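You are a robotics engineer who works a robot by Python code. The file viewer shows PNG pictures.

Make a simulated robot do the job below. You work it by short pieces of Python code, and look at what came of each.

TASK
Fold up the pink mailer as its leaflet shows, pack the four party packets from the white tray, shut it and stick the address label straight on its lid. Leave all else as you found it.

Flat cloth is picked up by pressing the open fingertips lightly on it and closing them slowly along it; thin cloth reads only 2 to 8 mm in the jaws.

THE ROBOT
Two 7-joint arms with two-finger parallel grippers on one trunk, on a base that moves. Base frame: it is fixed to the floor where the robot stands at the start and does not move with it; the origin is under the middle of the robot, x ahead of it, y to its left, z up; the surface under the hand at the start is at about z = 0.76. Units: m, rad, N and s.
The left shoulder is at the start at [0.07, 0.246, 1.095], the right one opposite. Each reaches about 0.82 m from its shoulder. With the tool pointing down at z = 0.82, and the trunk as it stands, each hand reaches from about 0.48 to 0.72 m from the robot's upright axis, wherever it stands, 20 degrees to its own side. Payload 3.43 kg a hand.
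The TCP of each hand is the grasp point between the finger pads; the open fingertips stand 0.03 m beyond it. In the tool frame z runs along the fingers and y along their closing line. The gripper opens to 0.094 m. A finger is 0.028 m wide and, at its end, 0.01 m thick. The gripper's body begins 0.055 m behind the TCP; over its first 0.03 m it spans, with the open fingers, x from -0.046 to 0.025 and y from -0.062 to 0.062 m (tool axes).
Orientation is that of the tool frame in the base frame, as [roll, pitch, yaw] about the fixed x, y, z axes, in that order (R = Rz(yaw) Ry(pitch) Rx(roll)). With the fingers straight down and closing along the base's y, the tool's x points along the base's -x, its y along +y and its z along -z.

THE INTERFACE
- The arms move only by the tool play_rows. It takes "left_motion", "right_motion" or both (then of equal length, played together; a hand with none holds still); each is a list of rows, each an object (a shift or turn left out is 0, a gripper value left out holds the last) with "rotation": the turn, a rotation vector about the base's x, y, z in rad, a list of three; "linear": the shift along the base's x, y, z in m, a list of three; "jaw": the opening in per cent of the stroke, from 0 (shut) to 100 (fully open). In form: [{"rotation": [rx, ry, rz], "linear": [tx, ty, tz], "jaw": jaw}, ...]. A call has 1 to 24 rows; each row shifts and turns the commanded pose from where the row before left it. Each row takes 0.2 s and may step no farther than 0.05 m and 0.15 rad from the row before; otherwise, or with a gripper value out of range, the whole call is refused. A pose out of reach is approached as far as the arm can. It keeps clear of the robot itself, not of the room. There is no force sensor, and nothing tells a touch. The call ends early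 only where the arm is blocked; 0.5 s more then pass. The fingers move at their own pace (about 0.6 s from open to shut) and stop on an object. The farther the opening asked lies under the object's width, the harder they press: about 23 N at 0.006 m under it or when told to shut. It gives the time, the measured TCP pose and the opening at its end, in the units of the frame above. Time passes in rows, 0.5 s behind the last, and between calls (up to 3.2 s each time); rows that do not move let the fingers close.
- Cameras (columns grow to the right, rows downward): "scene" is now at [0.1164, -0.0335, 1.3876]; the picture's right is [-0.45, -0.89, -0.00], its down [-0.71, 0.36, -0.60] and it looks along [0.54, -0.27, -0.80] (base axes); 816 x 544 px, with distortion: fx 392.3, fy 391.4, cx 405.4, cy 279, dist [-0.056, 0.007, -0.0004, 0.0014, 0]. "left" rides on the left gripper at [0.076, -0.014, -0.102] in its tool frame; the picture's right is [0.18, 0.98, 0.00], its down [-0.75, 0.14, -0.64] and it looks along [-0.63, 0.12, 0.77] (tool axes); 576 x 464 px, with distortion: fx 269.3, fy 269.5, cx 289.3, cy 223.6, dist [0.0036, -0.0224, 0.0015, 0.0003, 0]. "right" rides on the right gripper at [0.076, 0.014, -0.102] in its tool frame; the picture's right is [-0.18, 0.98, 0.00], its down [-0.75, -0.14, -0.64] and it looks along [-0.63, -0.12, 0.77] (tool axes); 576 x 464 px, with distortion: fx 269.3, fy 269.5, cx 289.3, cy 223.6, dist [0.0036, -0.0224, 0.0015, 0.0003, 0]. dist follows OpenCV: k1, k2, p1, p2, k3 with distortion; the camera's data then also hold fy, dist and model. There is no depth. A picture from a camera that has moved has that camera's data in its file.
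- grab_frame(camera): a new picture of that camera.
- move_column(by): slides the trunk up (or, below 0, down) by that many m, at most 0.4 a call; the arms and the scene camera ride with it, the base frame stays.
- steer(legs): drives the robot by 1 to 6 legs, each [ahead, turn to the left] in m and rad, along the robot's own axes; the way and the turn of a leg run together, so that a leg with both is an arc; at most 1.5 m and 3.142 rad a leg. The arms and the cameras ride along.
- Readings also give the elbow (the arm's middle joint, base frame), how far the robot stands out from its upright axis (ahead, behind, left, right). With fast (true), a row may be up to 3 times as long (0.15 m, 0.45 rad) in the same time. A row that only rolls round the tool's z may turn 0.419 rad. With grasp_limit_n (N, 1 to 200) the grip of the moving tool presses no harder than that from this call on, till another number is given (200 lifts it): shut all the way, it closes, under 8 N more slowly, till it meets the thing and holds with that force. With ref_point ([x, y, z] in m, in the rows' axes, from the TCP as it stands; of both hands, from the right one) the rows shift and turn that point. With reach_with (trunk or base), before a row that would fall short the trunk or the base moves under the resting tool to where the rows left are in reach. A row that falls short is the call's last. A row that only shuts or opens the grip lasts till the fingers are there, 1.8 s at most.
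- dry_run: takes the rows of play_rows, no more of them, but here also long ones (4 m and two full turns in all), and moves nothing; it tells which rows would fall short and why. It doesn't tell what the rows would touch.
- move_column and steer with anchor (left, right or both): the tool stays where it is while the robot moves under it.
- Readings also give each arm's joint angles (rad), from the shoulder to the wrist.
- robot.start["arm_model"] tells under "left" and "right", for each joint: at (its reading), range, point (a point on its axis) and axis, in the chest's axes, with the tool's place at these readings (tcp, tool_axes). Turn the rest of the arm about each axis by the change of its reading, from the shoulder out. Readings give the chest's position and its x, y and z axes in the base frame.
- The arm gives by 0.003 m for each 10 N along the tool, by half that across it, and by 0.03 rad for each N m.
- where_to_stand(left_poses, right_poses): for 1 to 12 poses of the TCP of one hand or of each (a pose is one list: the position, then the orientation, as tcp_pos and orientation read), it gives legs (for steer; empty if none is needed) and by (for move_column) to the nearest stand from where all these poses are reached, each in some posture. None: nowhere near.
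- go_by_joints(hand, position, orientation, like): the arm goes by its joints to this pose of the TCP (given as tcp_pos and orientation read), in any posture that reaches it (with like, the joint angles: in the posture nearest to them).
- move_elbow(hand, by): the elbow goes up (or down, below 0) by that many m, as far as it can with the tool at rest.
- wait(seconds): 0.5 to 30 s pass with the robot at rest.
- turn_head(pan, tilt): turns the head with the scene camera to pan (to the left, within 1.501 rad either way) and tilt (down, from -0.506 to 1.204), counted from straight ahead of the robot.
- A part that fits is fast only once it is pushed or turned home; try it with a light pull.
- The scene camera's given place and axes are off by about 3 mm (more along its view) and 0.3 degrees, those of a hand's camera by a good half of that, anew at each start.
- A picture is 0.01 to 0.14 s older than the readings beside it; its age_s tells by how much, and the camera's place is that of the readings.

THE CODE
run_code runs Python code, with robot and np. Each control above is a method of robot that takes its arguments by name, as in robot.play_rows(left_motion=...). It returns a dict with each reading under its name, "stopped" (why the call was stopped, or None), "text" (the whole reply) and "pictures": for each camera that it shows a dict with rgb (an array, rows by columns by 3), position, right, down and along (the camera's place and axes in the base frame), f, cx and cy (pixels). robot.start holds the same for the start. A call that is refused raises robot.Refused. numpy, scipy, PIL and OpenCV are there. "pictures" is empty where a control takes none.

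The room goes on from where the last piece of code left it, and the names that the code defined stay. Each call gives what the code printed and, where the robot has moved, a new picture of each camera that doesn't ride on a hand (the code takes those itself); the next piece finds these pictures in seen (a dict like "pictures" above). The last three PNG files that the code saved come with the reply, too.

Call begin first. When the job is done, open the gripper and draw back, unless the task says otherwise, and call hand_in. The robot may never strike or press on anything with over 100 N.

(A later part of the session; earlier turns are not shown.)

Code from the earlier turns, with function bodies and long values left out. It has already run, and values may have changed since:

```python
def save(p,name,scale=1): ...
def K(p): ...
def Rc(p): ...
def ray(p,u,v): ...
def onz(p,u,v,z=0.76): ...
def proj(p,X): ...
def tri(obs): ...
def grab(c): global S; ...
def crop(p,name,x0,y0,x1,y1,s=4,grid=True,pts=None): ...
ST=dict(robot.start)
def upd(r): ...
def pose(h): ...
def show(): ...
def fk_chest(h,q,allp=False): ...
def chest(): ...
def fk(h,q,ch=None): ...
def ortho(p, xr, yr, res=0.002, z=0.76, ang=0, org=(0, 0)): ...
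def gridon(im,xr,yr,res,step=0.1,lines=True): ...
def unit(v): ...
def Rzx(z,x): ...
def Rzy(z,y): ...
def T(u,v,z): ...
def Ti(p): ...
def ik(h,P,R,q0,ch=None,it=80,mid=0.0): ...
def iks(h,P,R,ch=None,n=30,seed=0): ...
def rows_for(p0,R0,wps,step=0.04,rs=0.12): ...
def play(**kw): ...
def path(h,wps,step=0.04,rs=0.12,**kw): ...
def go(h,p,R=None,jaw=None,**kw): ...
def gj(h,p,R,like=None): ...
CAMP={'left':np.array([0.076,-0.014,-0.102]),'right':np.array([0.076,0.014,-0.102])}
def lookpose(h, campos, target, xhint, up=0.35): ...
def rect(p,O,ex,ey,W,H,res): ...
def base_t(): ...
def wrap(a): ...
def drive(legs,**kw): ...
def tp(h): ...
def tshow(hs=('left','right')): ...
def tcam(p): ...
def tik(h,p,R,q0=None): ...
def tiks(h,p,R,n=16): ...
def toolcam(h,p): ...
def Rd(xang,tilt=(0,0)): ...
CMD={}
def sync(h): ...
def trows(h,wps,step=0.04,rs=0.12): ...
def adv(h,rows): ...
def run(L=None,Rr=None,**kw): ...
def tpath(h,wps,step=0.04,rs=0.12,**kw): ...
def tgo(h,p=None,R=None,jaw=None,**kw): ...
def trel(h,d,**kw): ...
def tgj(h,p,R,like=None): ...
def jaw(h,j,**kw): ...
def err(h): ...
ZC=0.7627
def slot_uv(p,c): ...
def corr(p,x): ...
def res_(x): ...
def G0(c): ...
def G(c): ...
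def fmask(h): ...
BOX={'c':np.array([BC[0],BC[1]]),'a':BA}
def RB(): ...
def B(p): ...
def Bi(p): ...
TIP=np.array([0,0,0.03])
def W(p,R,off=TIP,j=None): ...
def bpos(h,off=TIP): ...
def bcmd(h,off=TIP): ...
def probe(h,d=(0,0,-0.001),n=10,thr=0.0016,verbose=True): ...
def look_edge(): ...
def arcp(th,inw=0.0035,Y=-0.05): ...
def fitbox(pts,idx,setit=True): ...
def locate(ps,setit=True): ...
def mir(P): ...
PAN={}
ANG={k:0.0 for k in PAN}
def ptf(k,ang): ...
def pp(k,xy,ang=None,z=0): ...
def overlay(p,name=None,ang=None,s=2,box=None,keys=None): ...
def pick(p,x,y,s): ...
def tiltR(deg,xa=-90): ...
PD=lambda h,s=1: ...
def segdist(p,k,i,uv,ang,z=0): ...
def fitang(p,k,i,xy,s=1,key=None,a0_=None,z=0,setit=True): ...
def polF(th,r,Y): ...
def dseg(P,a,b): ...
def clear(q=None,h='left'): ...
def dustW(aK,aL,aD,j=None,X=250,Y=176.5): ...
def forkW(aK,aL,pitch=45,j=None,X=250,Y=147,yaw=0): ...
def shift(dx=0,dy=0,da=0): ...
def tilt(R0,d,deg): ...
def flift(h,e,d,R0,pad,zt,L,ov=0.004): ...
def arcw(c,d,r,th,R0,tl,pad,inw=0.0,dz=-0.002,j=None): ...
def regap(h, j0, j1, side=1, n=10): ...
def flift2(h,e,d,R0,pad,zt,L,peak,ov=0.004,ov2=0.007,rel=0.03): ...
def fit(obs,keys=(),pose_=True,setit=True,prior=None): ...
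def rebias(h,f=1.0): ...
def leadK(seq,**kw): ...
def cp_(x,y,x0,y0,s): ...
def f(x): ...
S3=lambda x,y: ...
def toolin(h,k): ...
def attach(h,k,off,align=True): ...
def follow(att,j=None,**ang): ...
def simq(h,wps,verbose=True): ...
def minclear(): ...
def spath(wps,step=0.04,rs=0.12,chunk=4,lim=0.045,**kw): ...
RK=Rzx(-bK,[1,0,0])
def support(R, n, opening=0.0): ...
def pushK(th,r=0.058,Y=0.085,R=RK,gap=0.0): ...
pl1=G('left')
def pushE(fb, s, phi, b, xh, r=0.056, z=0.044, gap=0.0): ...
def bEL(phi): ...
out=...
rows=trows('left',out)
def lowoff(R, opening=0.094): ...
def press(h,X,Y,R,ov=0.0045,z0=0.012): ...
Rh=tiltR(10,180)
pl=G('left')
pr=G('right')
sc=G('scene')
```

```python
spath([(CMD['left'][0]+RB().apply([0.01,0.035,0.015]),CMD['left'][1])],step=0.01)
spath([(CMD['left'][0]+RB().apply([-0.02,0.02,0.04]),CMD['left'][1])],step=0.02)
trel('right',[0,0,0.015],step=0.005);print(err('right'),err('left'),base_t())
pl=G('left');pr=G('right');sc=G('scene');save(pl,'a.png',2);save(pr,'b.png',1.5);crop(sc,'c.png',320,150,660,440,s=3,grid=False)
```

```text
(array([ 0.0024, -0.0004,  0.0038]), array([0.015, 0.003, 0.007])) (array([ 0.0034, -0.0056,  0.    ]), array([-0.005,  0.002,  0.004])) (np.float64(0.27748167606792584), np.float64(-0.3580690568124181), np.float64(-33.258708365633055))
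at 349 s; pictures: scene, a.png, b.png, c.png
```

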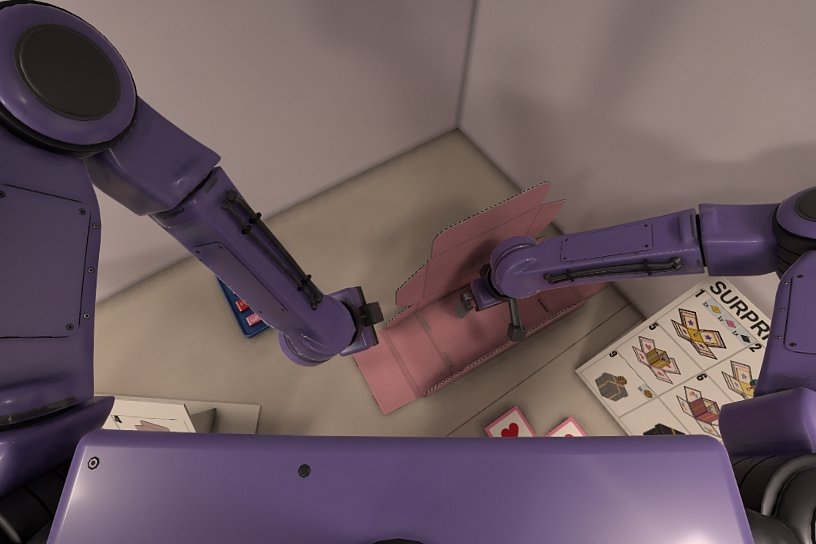

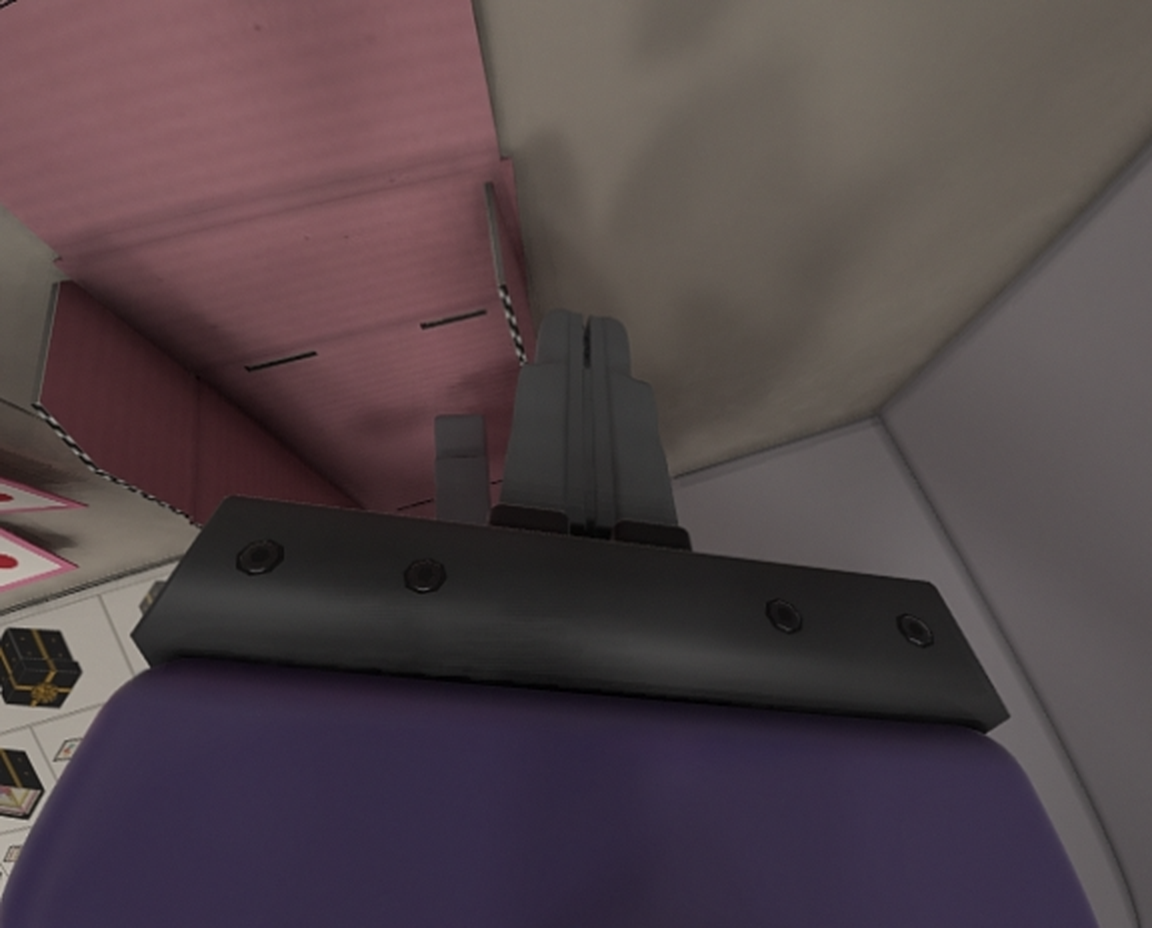

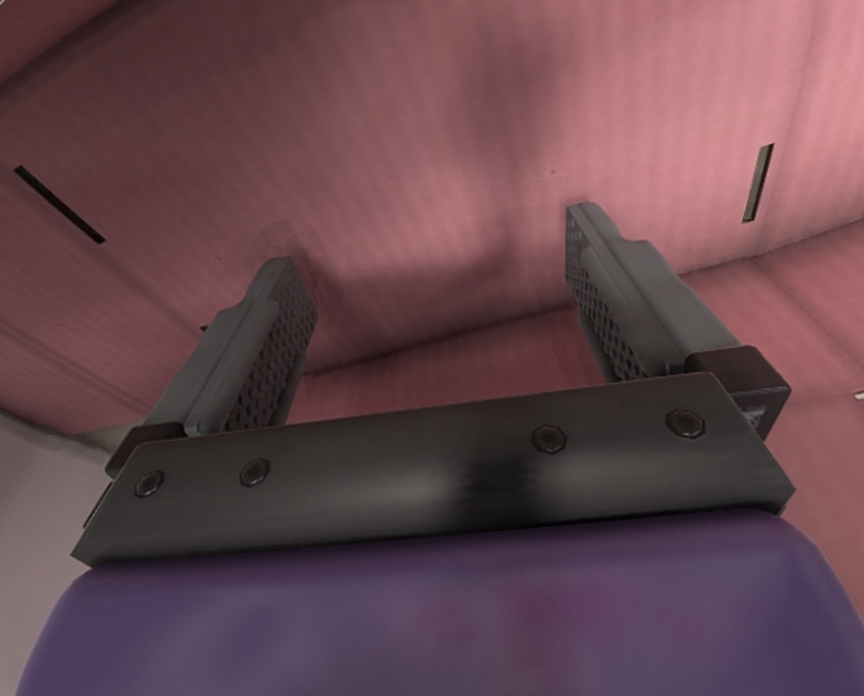

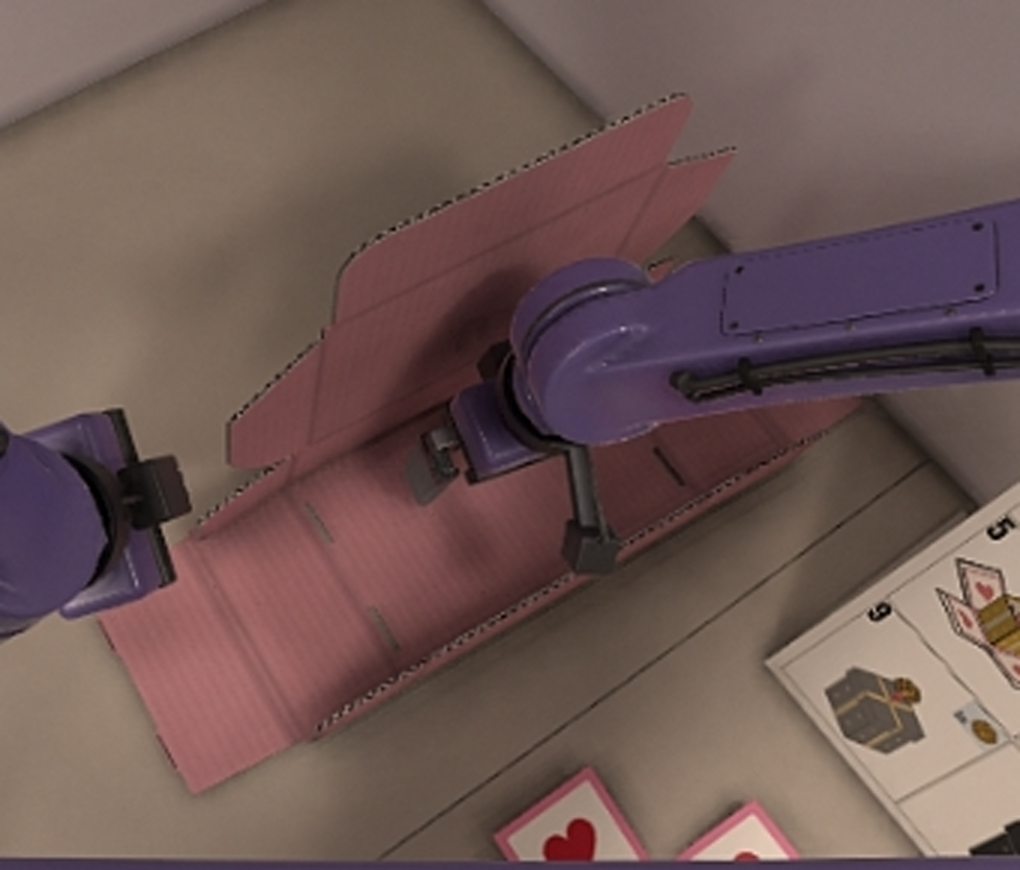

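```python
sync('left');sync('right')
S4=lambda x,y:cp_(x,y,320,150,3)
BOX['c']=np.array([0.55,-0.73]);BOX['a']=np.radians(-2)
obs=[(pl,'base',(-42,116.6),(281,361),2),(pl,'base',(42,116.6),(454,319),2),(pr,'base',(42,116.6),(758,183),1.5),(pr,'base',(-42,-116.6),(59,204),1.5),(sc,'base',(42,116.6),S4(319,523),1),(sc,'base',(-42,116.6),S4(385,629),1),(sc,'base',(-42,-116.6),S4(670,467),1),(sc,'iL',(-74,273.5),S4(196,794),1),
 (pl,'eKL',(134,195),(503,285),2,-1),(pl,'eKL',(87,195),(488,184),2,-1),(pl,'eFL',(-134,195),(37,405),2,-1),(pl,'eFL',(-87,195),(56,283),2,-1),(pl,'F',(-150,120),(190,519),2,-1),
 (sc,'lid',(305,111.5),S4(328,327),1),(sc,'lid',(305,-111.5),S4(669,163),1),(sc,'dL',(278,175.5),S4(229,424),1),(sc,'dL',(220,175.5),S4(230,464),1),(sc,'dR',(278,-175.5),S4(737,149),1),(sc,'K',(153,120),S4(295,457),1),(pr,'lid',(154,111.5),(858,396),1.5)]
fit(obs,keys=['K','lid','dL','eKL','F','eFL'])
overlay(pl,'a.png',s=2);overlay(sc,'b.png',s=3,box=(320,150,660,440))
```

```text
box [ 0.5271 -0.7184] -3.66 d [-22.9  11.6  -1.7] {'K': np.float64(98.5), 'lid': np.float64(-7.6), 'dL': np.float64(9.2), 'eKL': np.float64(6.0), 'F': np.float64(87.9), 'eFL': np.float64(0.3)} res [-0.9  1.3 -0.5  1.  -1.1  2.2 -0.7 -0.   0.   0.6 -0.2  0.3 -1.7  0.8 -0.4  1.2 -0.7 -0.5  0.5 -0.6 -0.3 -1.3  0.  -0.1  0.3  1.1 -1.3  2.5 -2.3  0.8 -0.1
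 -0.6  0.   0.6 -1.5  0.9  2.7 -2.1 -2.8 -0.6]
at 349 s; pictures: a.png, b.png
```

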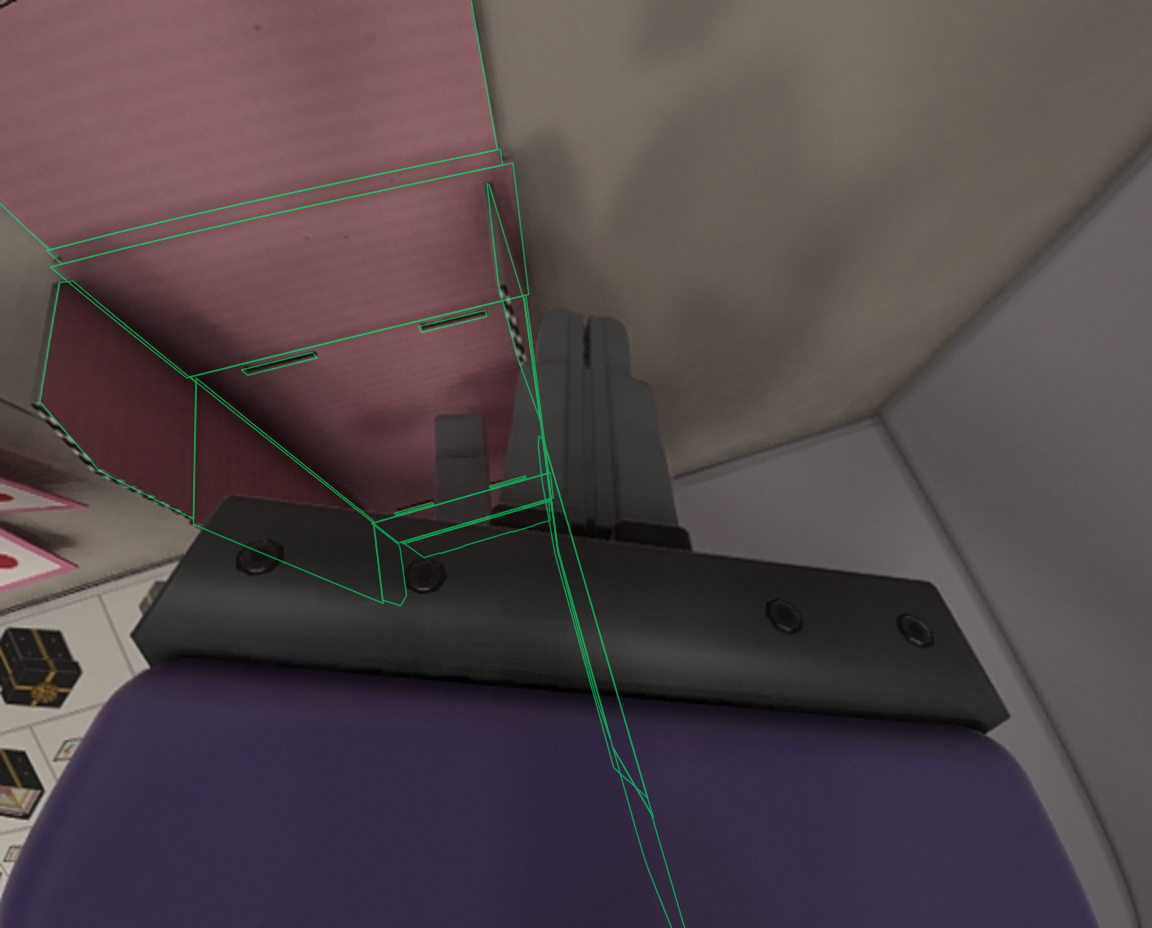

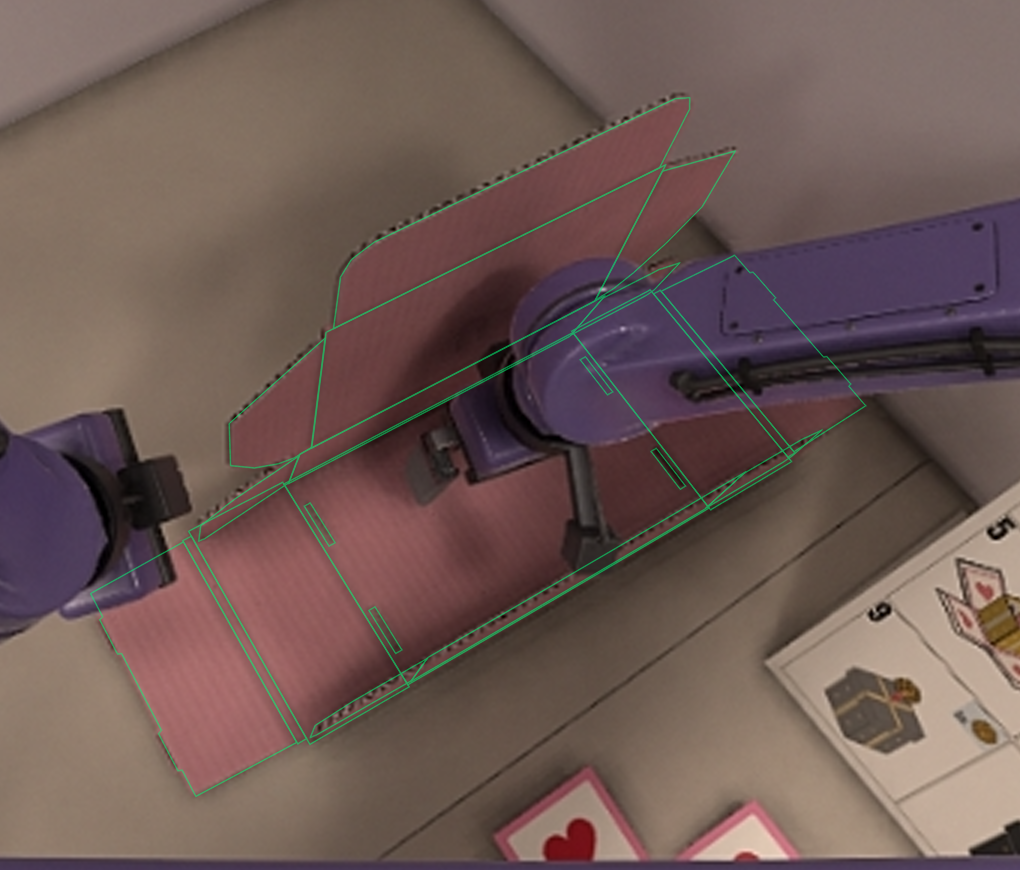

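```python
from matplotlib.path import Path as MPath
```

```text
Traceback (most recent call last):
  File "code80", line 2, in <module>
    from matplotlib.path import Path as MPath
ModuleNotFoundError: No module named 'matplotlib'
at 349 s; pictures: none, as the robot has not moved
```

```python
def boxpts(x,y,z,d=0.007):
    g=[np.linspace(a,b,max(2,int(np.ceil((b-a)/d))+1)) for a,b in(x,y,z)];P=np.stack(np.meshgrid(*g,indexing='ij'),-1).reshape(-1,3)
    m=np.zeros(len(P),bool)
    for i,(a,b) in enumerate((x,y,z)): m|=np.isclose(P[:,i],a)|np.isclose(P[:,i],b)
    return P[m]
def cylpts(r,z0,z1): return np.array([[r*np.cos(a),r*np.sin(a),z] for a in np.linspace(0,2*np.pi,32,endpoint=False) for z in np.arange(z0,z1+1e-6,0.008)])
_sp=np.array([[np.cos(a)*np.cos(b),np.sin(a)*np.cos(b),np.sin(b)] for a in np.linspace(0,2*np.pi,32,endpoint=False) for b in np.linspace(-1.4,1.4,15)])
def gparts(h,op):
    o=op/2;cy=CAMP[h][1]
    return {'f+':np.vstack([boxpts((-.014,.014),(o,o+.010),(0,.03),.005),boxpts((-.014,.014),(o,o+.014),(-.055,0),.006)]),'f-':np.vstack([boxpts((-.014,.014),(-o-.010,-o),(0,.03),.005),boxpts((-.014,.014),(-o-.014,-o),(-.055,0),.006)]),
     'body':np.vstack([boxpts((-.025,.025),(-.062,.062),(-.115,-.052)),boxpts((-.046,-.025),(-.03,.03),(-.095,-.052))]),
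     'wrist':np.vstack([cylpts(.045,-.17,-.115),_sp*.058+[0,0,-.195]]),'cam':np.vstack([boxpts((.062,.104),(cy-.02,cy+.02),(-.132,-.09)),boxpts((.04,.08),(cy-.008,cy+.008),(-.15,-.125))])}
def polydist(P2,poly):
    poly=np.array(poly)/1000;d=np.full(len(P2),9.);ins=np.zeros(len(P2),bool)
    for a,b in zip(poly,np.roll(poly,-1,0)):
        e=b-a;t=np.clip((P2-a)@e/(e@e),0,1);d=np.minimum(d,np.linalg.norm(P2-a-t[:,None]*e,axis=1))
        c=((a[1]>P2[:,1])!=(b[1]>P2[:,1]))&(P2[:,0]<(b[0]-a[0])*(P2[:,1]-a[1])/(b[1]-a[1]+1e-12)+a[0]);ins^=c
    return np.where(ins,0,d)
def gclear(h,w,op=0.0,ang=None,skip=(),lim=0.012,other=None):
    A={**ANG,**(ang or {})};out={};parts={n:w[0]+w[1].apply(P) for n,P in gparts(h,op).items()}
    for n,Pw in parts.items():
        Pb=RB().inv().apply(Pw-[BOX['c'][0],BOX['c'][1],ZC])
        for k in PAN:
            if (n[0]=='f' and k in skip) or (n,k) in skip: continue
            R,t=ptf(k,A);L=(Pb-t)@R;near=np.abs(L[:,2]+0.001)<lim+0.002
            if not near.any(): continue
            d=np.hypot(polydist(L[near,:2],PAN[k][3]),np.maximum(np.abs(L[near,2]+0.001)-0.001,0)).min()
            if d<lim: out[n+':'+k]=round(float(d)*1000)
        for nm,d in(('table',Pw[:,2].min()-ZC+0.002),('wallR',Pw[:,1].min()+0.997),('wallB',0.997-Pw[:,0].max())):
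            if d<(lim if nm=='table' else 0.03) and not(n[0]=='f' and nm in skip): out[n+':'+nm]=round(float(d)*1000)
    if other is not None:
        from scipy.spatial import cKDTree
        oh='left' if h=='right' else 'right';wo,opo=other
        Q=np.vstack([wo[0]+wo[1].apply(P) for P in gparts(oh,opo).values()]);d=cKDTree(Q).query(np.vstack(list(parts.values())))[0].min()
        if d<0.03: out['other']=round(float(d)*1000)
    return out
def dragF(c1,a1deg,Y=-0.03,n=6):
    c0,a_0=BOX['c'].copy(),BOX['a'];c1=np.array(c1);a_1=np.radians(a1deg);wps=[]
    for t in np.linspace(0,1,n+1)[1:]:
        BOX['c']=c0+(c1-c0)*t;BOX['a']=a_0+(a_1-a_0)*t;wps.append(W([-0.0815,Y,0.0255],Rd(-90)))
    tpath('right',wps,step=0.012)
spath([(CMD['left'][0]+RB().apply([-0.02,0.05,0.07]),RB()*Rzx(-unit([0,0.25,1]),[0,1,0]))])
tpath('right',[W([-0.02,0.0,0.10],tiltR(10,180)),W([-0.0815,-0.03,0.10],Rd(-90),j=45)]);jaw('right',45)
tpath('right',[W([-0.0815,-0.03,0.025],Rd(-90))],step=0.02)
jaw('right',0,grasp_limit_n=15);run(None,[{'linear':[0,0,0]}]*4);print(ST['right_opening'],err('right'))
dragF([0.535,-0.70],-3.7,n=2);dragF([0.57,-0.665],-12)
jaw('right',45,grasp_limit_n=200);trel('right',[0,0,0.075])
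pl=G('left');pr=G('right');sc=G('scene');overlay(pl,'a.png',s=1.5);overlay(sc,'b.png',s=3,box=(300,120,640,430));tshow()
```

```text
0.0077 (array([ 0.0021, -0.0001, -0.0012]), array([ 0.009, -0.003,  0.003]))
left tcp [ 0.5907 -0.4508  0.9557] x [ 0.06  0.97 -0.25] z [-0.02 -0.25 -0.97] open 0.0 q [2.46, 0.05, 0.44, 2.45, 0.85, 0.21, -1.72] elb [ 0.64 -0.3   1.45]
right tcp [ 0.4837 -0.6771  0.8938] x [-0.2  -0.98 -0.01] z [ 0.01  0.01 -1.  ] open 0.0426 q [1.8, 0.74, 0.79, 2.21, -1.51, -1.13, -0.16] elb [ 0.29 -0.87  1.28]
at 363 s; pictures: scene, a.png, b.png
```

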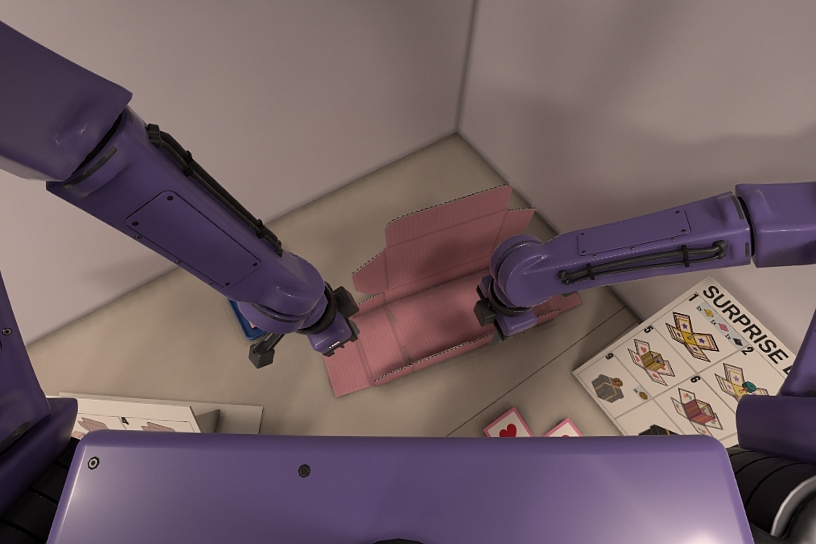

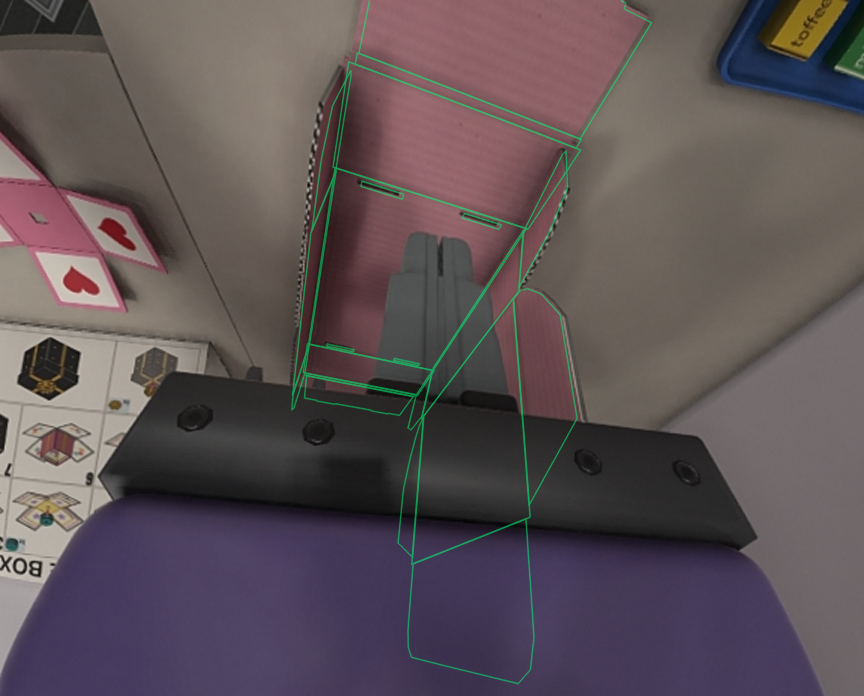

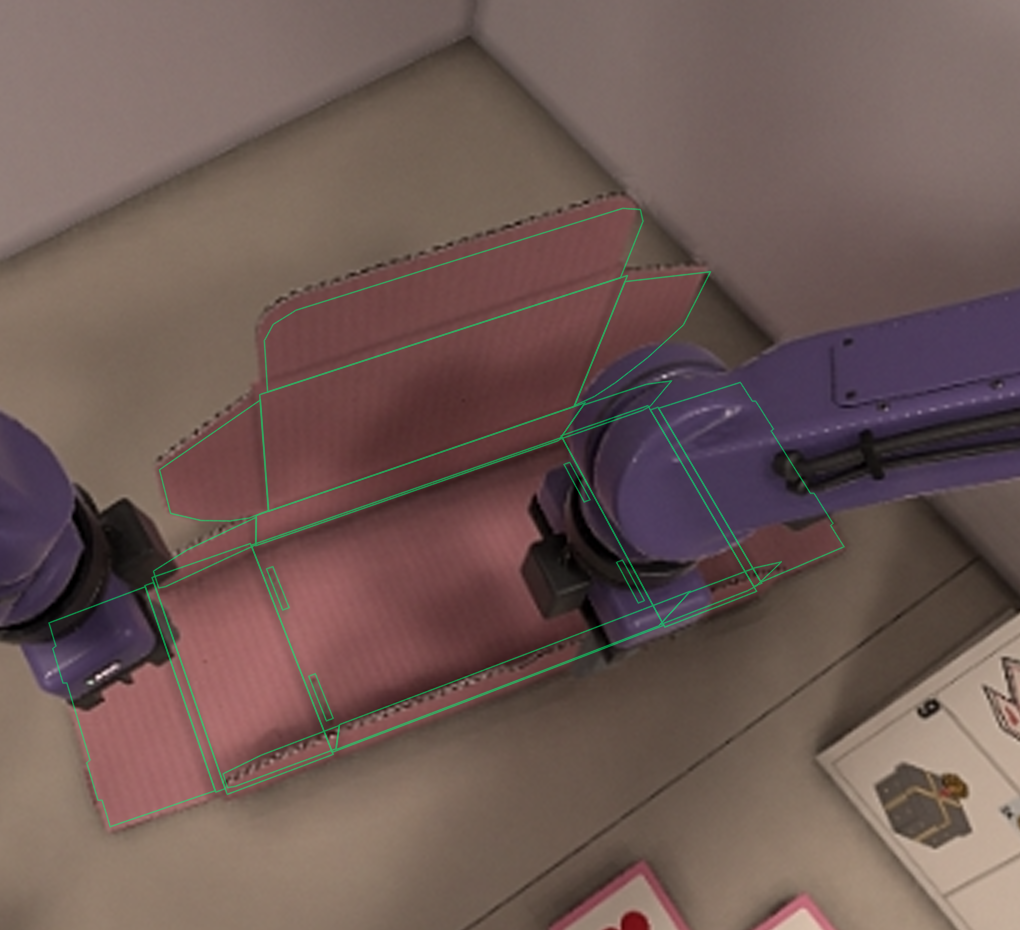

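```python
def rclear(h,wps,op=0.0,**kw):
    for w in wps: print(Bi(w[0]+w[1].apply(TIP)).round(3),gclear(h,w,op,**kw))
def guard(h,wps,step=0.01,rs=0.1,chunk=3,pe=0.0045,re=0.016,**kw):
    rows=trows(h,wps,step,rs);e0,r0=err(h);m0=minclear()
    for i in range(0,len(rows),chunk):
        run(*([rows[i:i+chunk],None] if h=='left' else [None,rows[i:i+chunk]]),**kw);e,r=err(h)
        if np.linalg.norm(e-e0)>pe or np.linalg.norm(r)>re: print('GUARD stop at row',i+chunk,'of',len(rows),e,r,bpos(h).round(4));return False
        if h=='left':
            m=minclear()
            if m<0.045 and m<m0: print('GUARD leaflet',clear());return False
            m0=m
    return True
ANG.update(F=86,K=96,lid=-7)
tpath('right',[W([-0.03,-0.05,0.10],Rh,j=100)]);CMD['right']=(CMD['right'][0],CMD['right'][1])
press('right',-0.015,-0.05,Rh)
RP=Rzx(-unit([-0.3,0.45,0.84]),[0,1,0])
spath([W([0.02,0.14,0.14],RP),W([0.055,0.115,0.13],RP,support(RP,[1,0,0]))]);rebias('left',0.7)
ok=guard('left',[W([0.108,0.115,0.127],RP,support(RP,[1,0,0]))],step=0.008)
print(err('left'));pl1=G('left');overlay(pl1,'a.png',s=1.5,ang={'K':82,'lid':-12})
spath([W([0.05,0.125,0.13],RP,support(RP,[1,0,0])),W([0.02,0.19,0.12],Rzx(-unit([0,0.35,0.93]),[0,1,0]))],step=0.02,chunk=12);upd(robot.wait(seconds=0.5))
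pl=G('left');overlay(pl,'b.png',s=2,ang={'K':88,'lid':-8});tshow()
```

```text
right press [0.0014 0.0019 0.004 ] [-0.0139 -0.0479 -0.0005]
(array([ 0.0024,  0.0009, -0.0008]), array([-0.001,  0.006, -0.005]))
left tcp [ 0.6323 -0.4703  0.9103] x [ 0.2   0.92 -0.35] z [-0.07 -0.34 -0.94] open 0.0 q [2.21, 0.2, 0.36, 2.26, 0.43, 0.19, -1.7] elb [ 0.7  -0.28  1.39]
right tcp [ 0.5538 -0.7104  0.7939] x [-0.96  0.21 -0.18] z [ 0.17 -0.04 -0.98] open 0.0941 q [1.5, 0.6, 0.83, 1.83, -1.87, -0.89, 1.39] elb [ 0.33 -0.86  1.21]
at 378 s; pictures: scene, a.png, b.png
```

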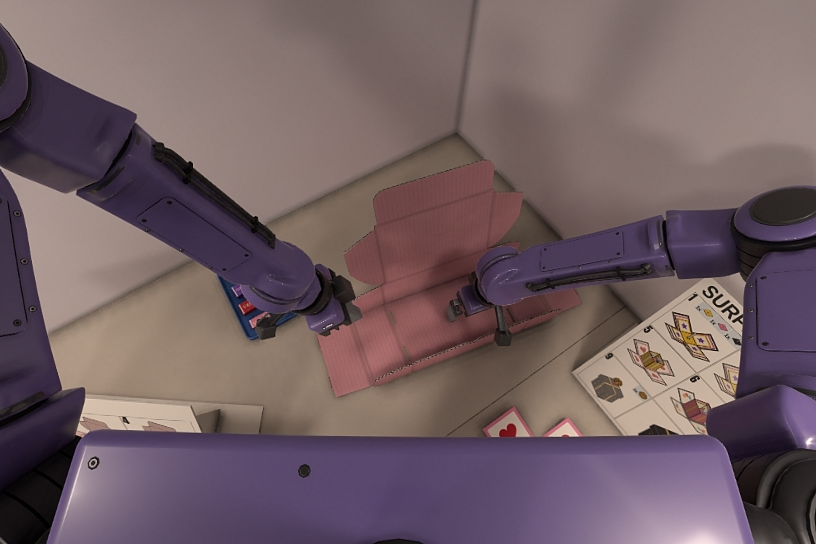

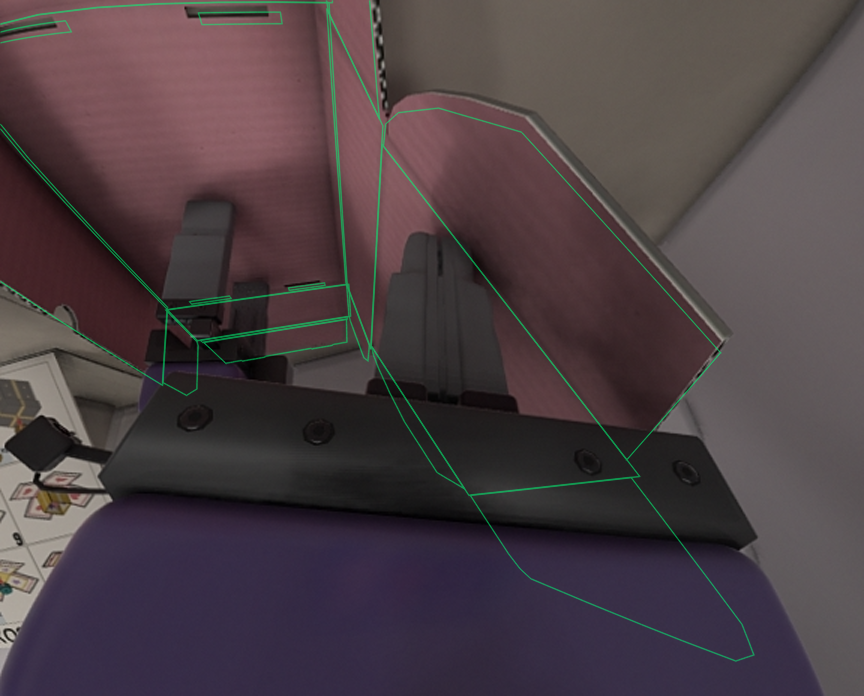

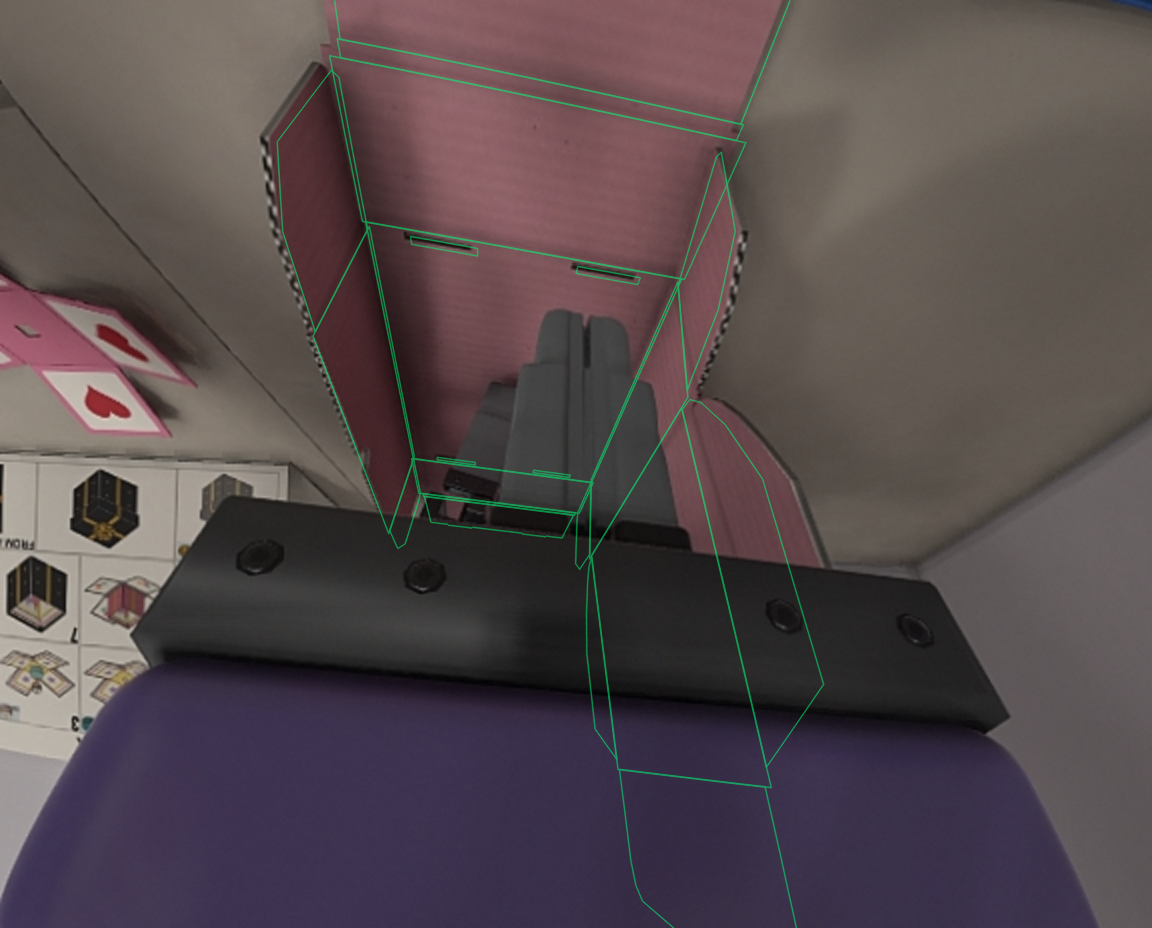

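```python
sc=G('scene');crop(sc,'c.png',300,120,640,430,s=3,grid=False)
obs=[(pl,'base',(-42,116.6),(439,242),2),(pl,'base',(42,116.6),(605,272),2),(pl,'sL',(-81,196.5),(321,45),2),(pl,'iL',(76,203),(739,124),2),
 (pl,'eKL',(134,195),(745,233),2,-1),(pl,'eKL',(87,195),(719,151),2,-1),(pl,'eFL',(-134,195),(264,138),2,-1),(pl,'eFL',(-87,195),(316,64),2,-1),(pl,'F',(-150,120),(312,335),2,-1),(pl,'K',(151,120),(698,398),2,-1),(pl,'dL',(220,175.5),(797,478),2,-1),(pl,'dL',4,(828,563),2,-1)]
ANG.update(K=83,lid=-10)
fit(obs,keys=['K','lid','dL','eKL','F','eFL'],prior=[.05,.05,.05,.01,.05,.1,.01,.01,.01]);overlay(sc,'b.png',s=3,box=(300,120,640,430))
```

```text
box [ 0.5669 -0.6635] -12.48 d [-3.1  1.5 -0.5] {'K': np.float64(82.6), 'lid': np.float64(-4.8), 'dL': np.float64(6.7), 'eKL': np.float64(6.6), 'F': np.float64(88.6), 'eFL': np.float64(-1.9)} res [ 0.1  0.6 -0.9  0.9  1.2  2.4 -1.1 -0.8 -0.1 -0.   0.1  0.4  0.6 -1.3 -0.2 -0.8  0.2 -2.1  0.1 -2.  -0.   0.2 -0. ]
at 378 s; pictures: c.png, b.png
```

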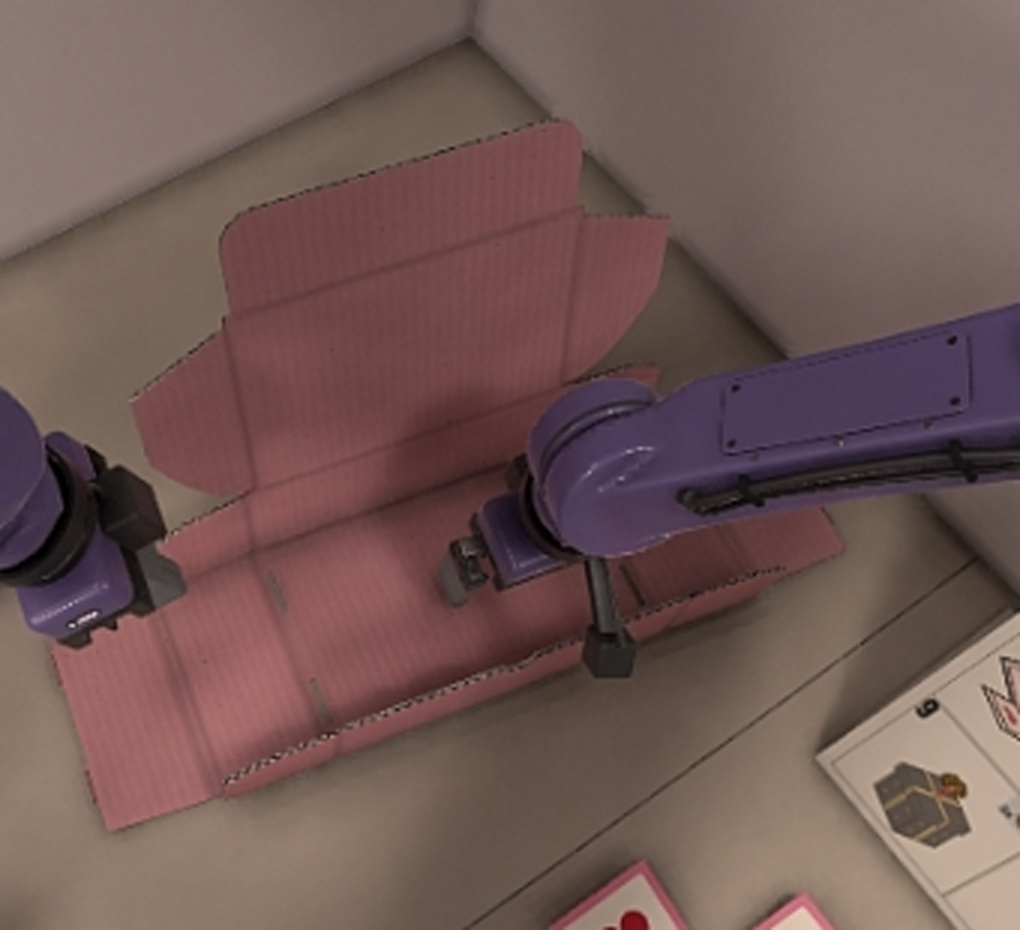

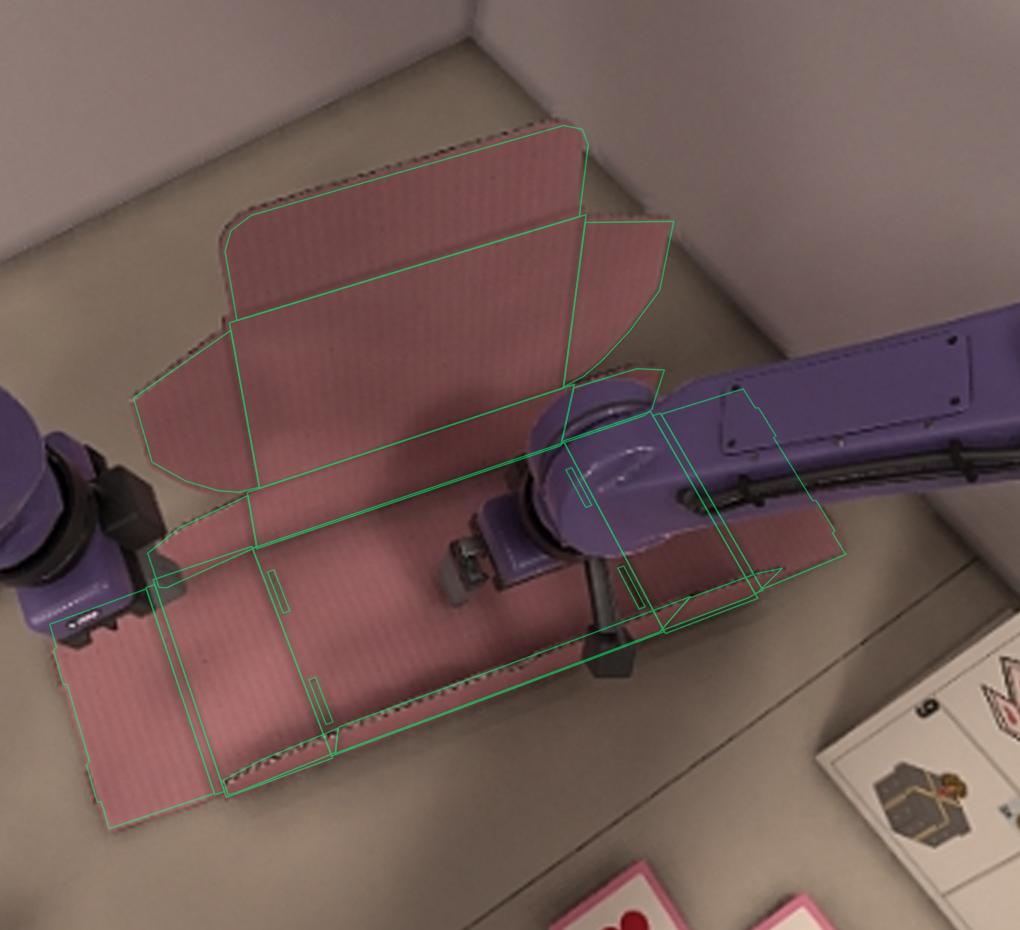

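```python
ANG.update(lid=-6)
def bEK(phi,s=1):
    P=np.array([-15,20,50,80,110,145]);Bx=[0.12,0.08,-0.1,-0.3,-0.38,-0.38];By=[0.62,0.62,0.6,0.5,0.4,0.3]
    x=np.interp(phi,P,Bx);y=np.interp(phi,P,By);return np.array([x,s*y,np.sqrt(1-x*x-y*y)])
def earW(fb,s,phi,**kw):
    b=bEK(phi,s) if fb==1 else bEF(phi,s)
    w=pushE(fb,s,phi,b,[0,s,0],r=0.062,z=0.02,**kw)
    low=min(Bi(w[0]+w[1].apply([x,y,0.03]))[2] for x in(-.014,.014) for y in(-.01,.01))
    return (w[0]+[0,0,0.008-low],w[1],None)
def bEF(phi,s=1):
    P=np.array([-15,50,100,145]);Bx=[-0.15,-0.15,-0.15,-0.2];By=[0.1,0.15,0.2,0.2]
    x=np.interp(phi,P,Bx);y=np.interp(phi,P,By);return np.array([x,s*y,np.sqrt(1-x*x-y*y)])
wr=(CMD['right'],0.094)
for p in(-15,0,15,30,45,60,75,90,105,120,132,142):
    w=earW(1,1,p);print(p,Bi(w[0]+w[1].apply(TIP)).round(3),gclear('left',w,0,{'eKL':max(p,6),'K':86},skip=('table','base','sL'),other=wr))
for p in(-15,0,15,30,45,60,75,90,105,120,132,142):
    w=earW(-1,1,p);print(p,Bi(w[0]+w[1].apply(TIP)).round(3),gclear('left',w,0,{'eFL':max(p,0),'eKL':90,'K':86},skip=('table','base','sL'),other=wr))
```

```text
-15 [0.107 0.169 0.018] {}
0 [0.09  0.172 0.018] {'f-:eKL': 3}
15 [0.072 0.19  0.018] {'f+:eKL': 7, 'f+:pL': 9, 'f+:iL': 9, 'f-:eKL': 0, 'f-:pL': 9, 'f-:iL': 9}
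30 [0.058 0.184 0.017] {'f+:eKL': 6, 'f+:pL': 8, 'f+:iL': 11, 'f-:eKL': 0, 'f-:pL': 8, 'f-:iL': 11}
45 [0.046 0.175 0.017] {'f+:eKL': 4, 'f-:eKL': 0}
60 [0.037 0.163 0.018] {'f+:eKL': 3, 'f-:eKL': 0}
75 [0.031 0.148 0.018] {'f+:eKL': 1, 'f-:eKL': 0}
90 [0.028 0.132 0.018] {'f+:eKL': 0, 'f-:eKL': 0}
105 [0.013 0.117 0.017] {'f+:eKL': 0, 'f-:eKL': 2, 'body:F': 9, 'body:eFL': 3}
120 [0.019 0.102 0.017] {'f+:eKL': 0, 'f-:eKL': 4, 'body:F': 7, 'body:eFL': 8}
132 [0.026 0.091 0.016] {'f+:eKL': 0, 'f-:eKL': 6}
142 [0.034 0.084 0.016] {'f+:eKL': 0, 'f-:eKL': 7}
-15 [-0.106  0.167  0.011] {}
0 [-0.09   0.169  0.011] {'f+:eFL': 0, 'f-:eFL': 9}
15 [-0.073  0.193  0.011] {'f+:eFL': 0, 'f+:pL': 10, 'f+:iL': 10, 'f-:eFL': 8, 'f-:pL': 9, 'f-:iL': 9}
30 [-0.058  0.187  0.011] {'f+:eFL': 0, 'f+:pL': 10, 'f+:iL': 10, 'f-:eFL': 7, 'f-:pL': 8, 'f-:iL': 8}
45 [-0.045  0.177  0.012] {'f+:eFL': 0, 'f+:pL': 11, 'f-:eFL': 5, 'f-:pL': 10}
60 [-0.035  0.165  0.012] {'f+:eFL': 0, 'f-:eFL': 3}
75 [-0.028  0.15   0.012] {'f+:eFL': 0, 'f-:eFL': 1}
90 [-0.008  0.134  0.012] {'f+:eKL': 4, 'f+:eFL': 0, 'f-:eFL': 0}
105 [-0.01   0.118  0.012] {'f+:eKL': 5, 'f+:eFL': 1, 'f-:eFL': 0}
120 [-0.016  0.103  0.013] {'f+:eKL': 11, 'f+:eFL': 4, 'f-:eFL': 0, 'body:F': 11}
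132 [-0.023  0.092  0.013] {'f+:eFL': 5, 'f-:eFL': 0, 'body:F': 10}
142 [-0.031  0.084  0.013] {'f+:eFL': 6, 'f-:eFL': 0, 'body:F': 10}
at 378 s; pictures: none, as the robot has not moved
```

```python
CORN=np.array([[x,y,0.0] for x in(-.014,.014) for y in(-.010,.010)])
def earW(fb,s,phi,r=None,gap=0.0):
    b=bEK(phi,s) if fb==1 else bEF(phi,s);R=Rzx(-unit(b),[0,s,0]);r=r or (0.058 if phi<60 else max(0.052,0.058-(phi-60)*0.0002))
    t=np.radians(phi);d=np.array([-fb*np.sin(t),s*np.cos(t),0]);n=np.array([-fb*np.cos(t),-s*np.sin(t),0])
    C=R.apply(CORN);zl=np.interp(phi,[0,30,70,110],[0.007,0.009,0.014,0.026])
    return W(np.array([fb*0.0795,s*0.120,zl-C[:,2].min()])+r*d-n*(0.001+gap+(C@n).max()),R)
w0=earW(1,1,-15)
ap=[W([0.08,0.23,0.11],Rzx(-unit([0.1,0.55,0.83]),[0,1,0])),W([0.115,0.215,0.05],w0[1] if False else Rzx(-unit(bEK(-15)),[0,1,0])),w0]
rclear('left',ap);print(simq('left',ap+[earW(1,1,p) for p in(0,45,90,120,142)]))
spath(ap,step=0.03,chunk=8);rebias('left',0.7)
ok=guard('left',[earW(1,1,p) for p in(0,10,20,30,40,50,60,70,80,90)],step=0.012);print(ok,err('left'))
pl=G('left');overlay(pl,'b.png',s=2,ang={'eKL':90,'K':86})
```

```text
[0.08 0.23 0.11] {}
[0.115 0.215 0.05 ] {}
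[0.109 0.172 0.017] {'f+:table': 9, 'f-:table': 11}
[ 0.701 -0.441  0.898] [ 2.1   0.64  0.27  2.08  0.29 -0.15 -1.79] e 0.0 clr 0.136 wrist [0.74, -0.34, 1.06] elb [0.74, -0.17, 1.34]
[ 0.733 -0.461  0.836] [ 1.75  0.69  0.47  1.78  0.3  -0.28 -1.84] e 0.0 clr 0.149 wrist [0.78, -0.35, 0.98] elb [0.76, -0.17, 1.26]
[ 0.718 -0.501  0.803] [ 1.59  0.58  0.58  1.66  0.32 -0.22 -1.86] e 0.0 clr 0.148 wrist [0.77, -0.39, 0.95] elb [0.76, -0.2, 1.23]
[ 0.702 -0.492  0.803] [ 1.58  0.63  0.6   1.73  0.28 -0.13 -1.92] e 0.0 clr 0.136 wrist [0.75, -0.38, 0.95] elb [0.76, -0.19, 1.23]
[ 0.655 -0.488  0.807] [ 1.46  0.74  0.73  1.97  0.02  0.35 -2.16] e 0.0 clr 0.088 wrist [0.67, -0.37, 0.96] elb [0.76, -0.16, 1.2]
[ 0.616 -0.523  0.817] [ 1.47  0.43  0.74  2.05 -0.09  1.   -2.3 ] e 0.0 clr 0.095 wrist [0.57, -0.42, 0.97] elb [0.75, -0.25, 1.2]
[ 0.607 -0.551  0.823] [ 1.5   0.26  0.78  1.98  0.09  1.14 -2.39] e 0.0 clr 0.129 wrist [0.55, -0.47, 0.98] elb [0.74, -0.3, 1.21]
[ 0.612 -0.573  0.823] [ 1.51  0.18  0.81  1.89  0.27  1.13 -2.47] e 0.0 clr 0.141 wrist [0.55, -0.5, 0.99] elb [0.73, -0.32, 1.21]
0.088
True (array([ 0.0026,  0.0013, -0.0012]), array([ 0.001,  0.002, -0.002]))
at 386 s; pictures: scene, b.png
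```

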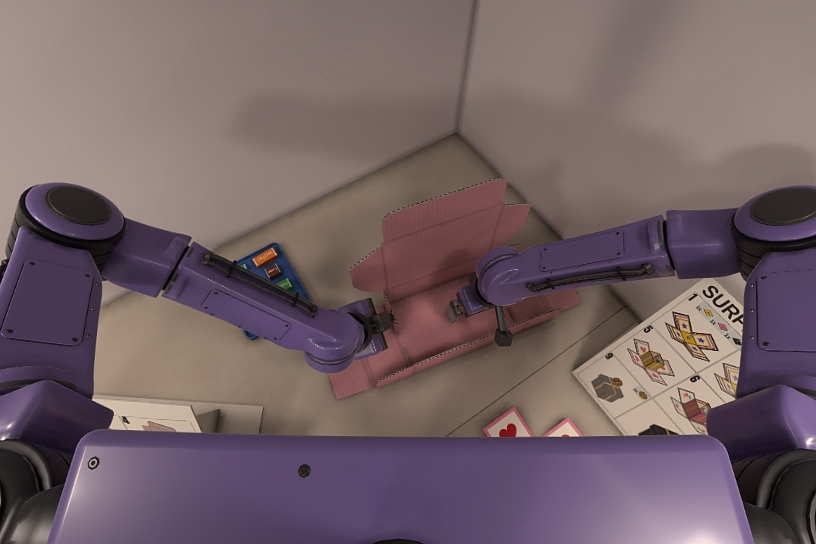

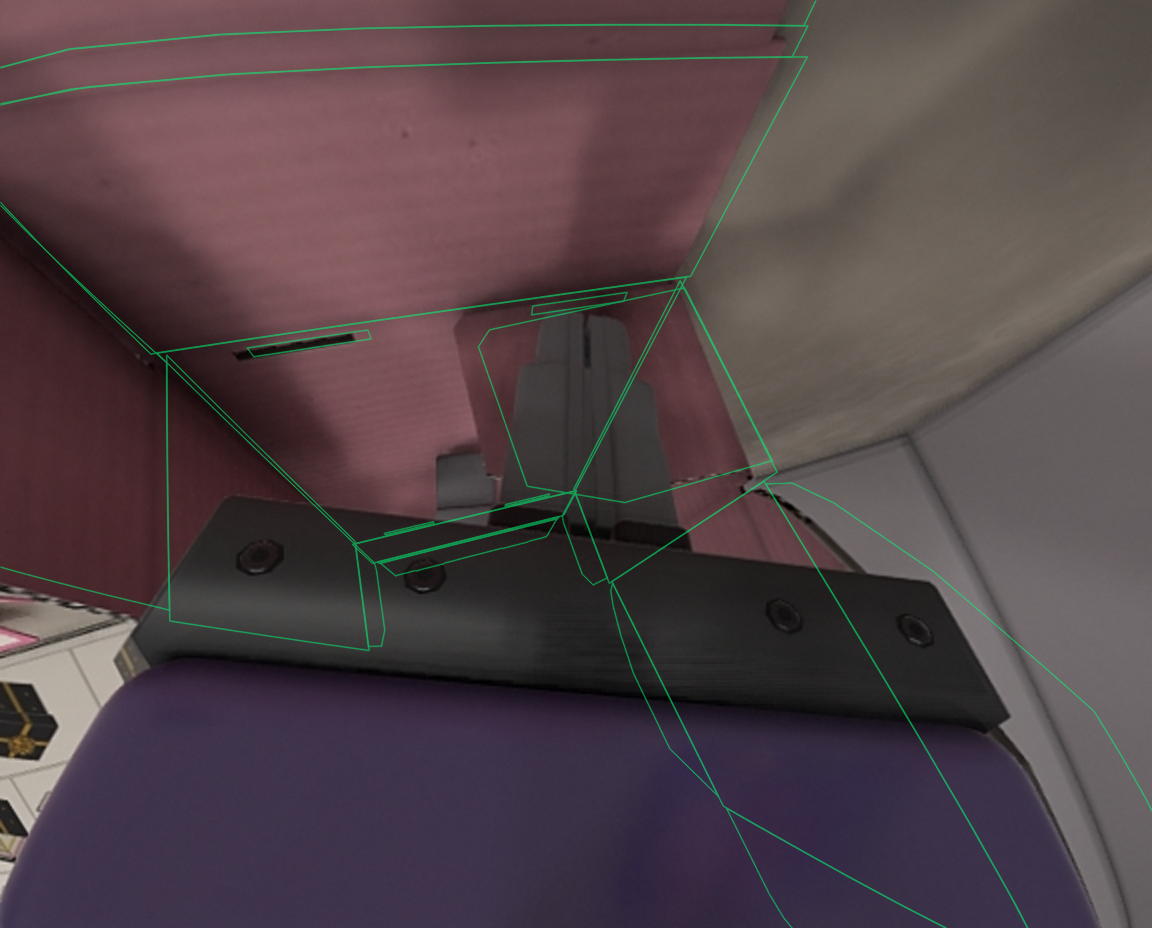

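```python
shift(-0.003)
ok=guard('left',[earW(1,1,p) for p in(100,110,120,130,139)],step=0.012);print(ok,err('left'))
pl1=G('left');overlay(pl1,'a.png',s=1.5,ang={'eKL':139,'K':90})
spath([earW(1,1,p) for p in(120,100,85)]+[W([0.0,0.16,0.06],Rzx(-unit([-0.2,0.35,0.9]),[0,1,0])),W([-0.02,0.17,0.10],Rzx(-unit([-0.1,0.2,0.95]),[0,1,0]))],step=0.02,chunk=8);upd(robot.wait(seconds=0.5))
pl=G('left');overlay(pl,'b.png',s=2,ang={'eKL':90,'K':90});tshow()
```

```text
True (array([ 0.0022, -0.0007,  0.0008]), array([0.   , 0.004, 0.002]))
left tcp [ 0.5814 -0.4875  0.8916] x [ 0.24  0.95 -0.21] z [ 0.06 -0.23 -0.97] open 0.0 q [1.8, 0.44, 0.81, 2.27, 0.74, 0.99, -2.62] elb [ 0.75 -0.25  1.28]
right tcp [ 0.5526 -0.7096  0.7949] x [-0.96  0.2  -0.18] z [ 0.17 -0.04 -0.98] open 0.0935 q [1.52, 0.61, 0.83, 1.85, -1.86, -0.9, 1.38] elb [ 0.33 -0.86  1.21]
at 391 s; pictures: scene, a.png, b.png
```

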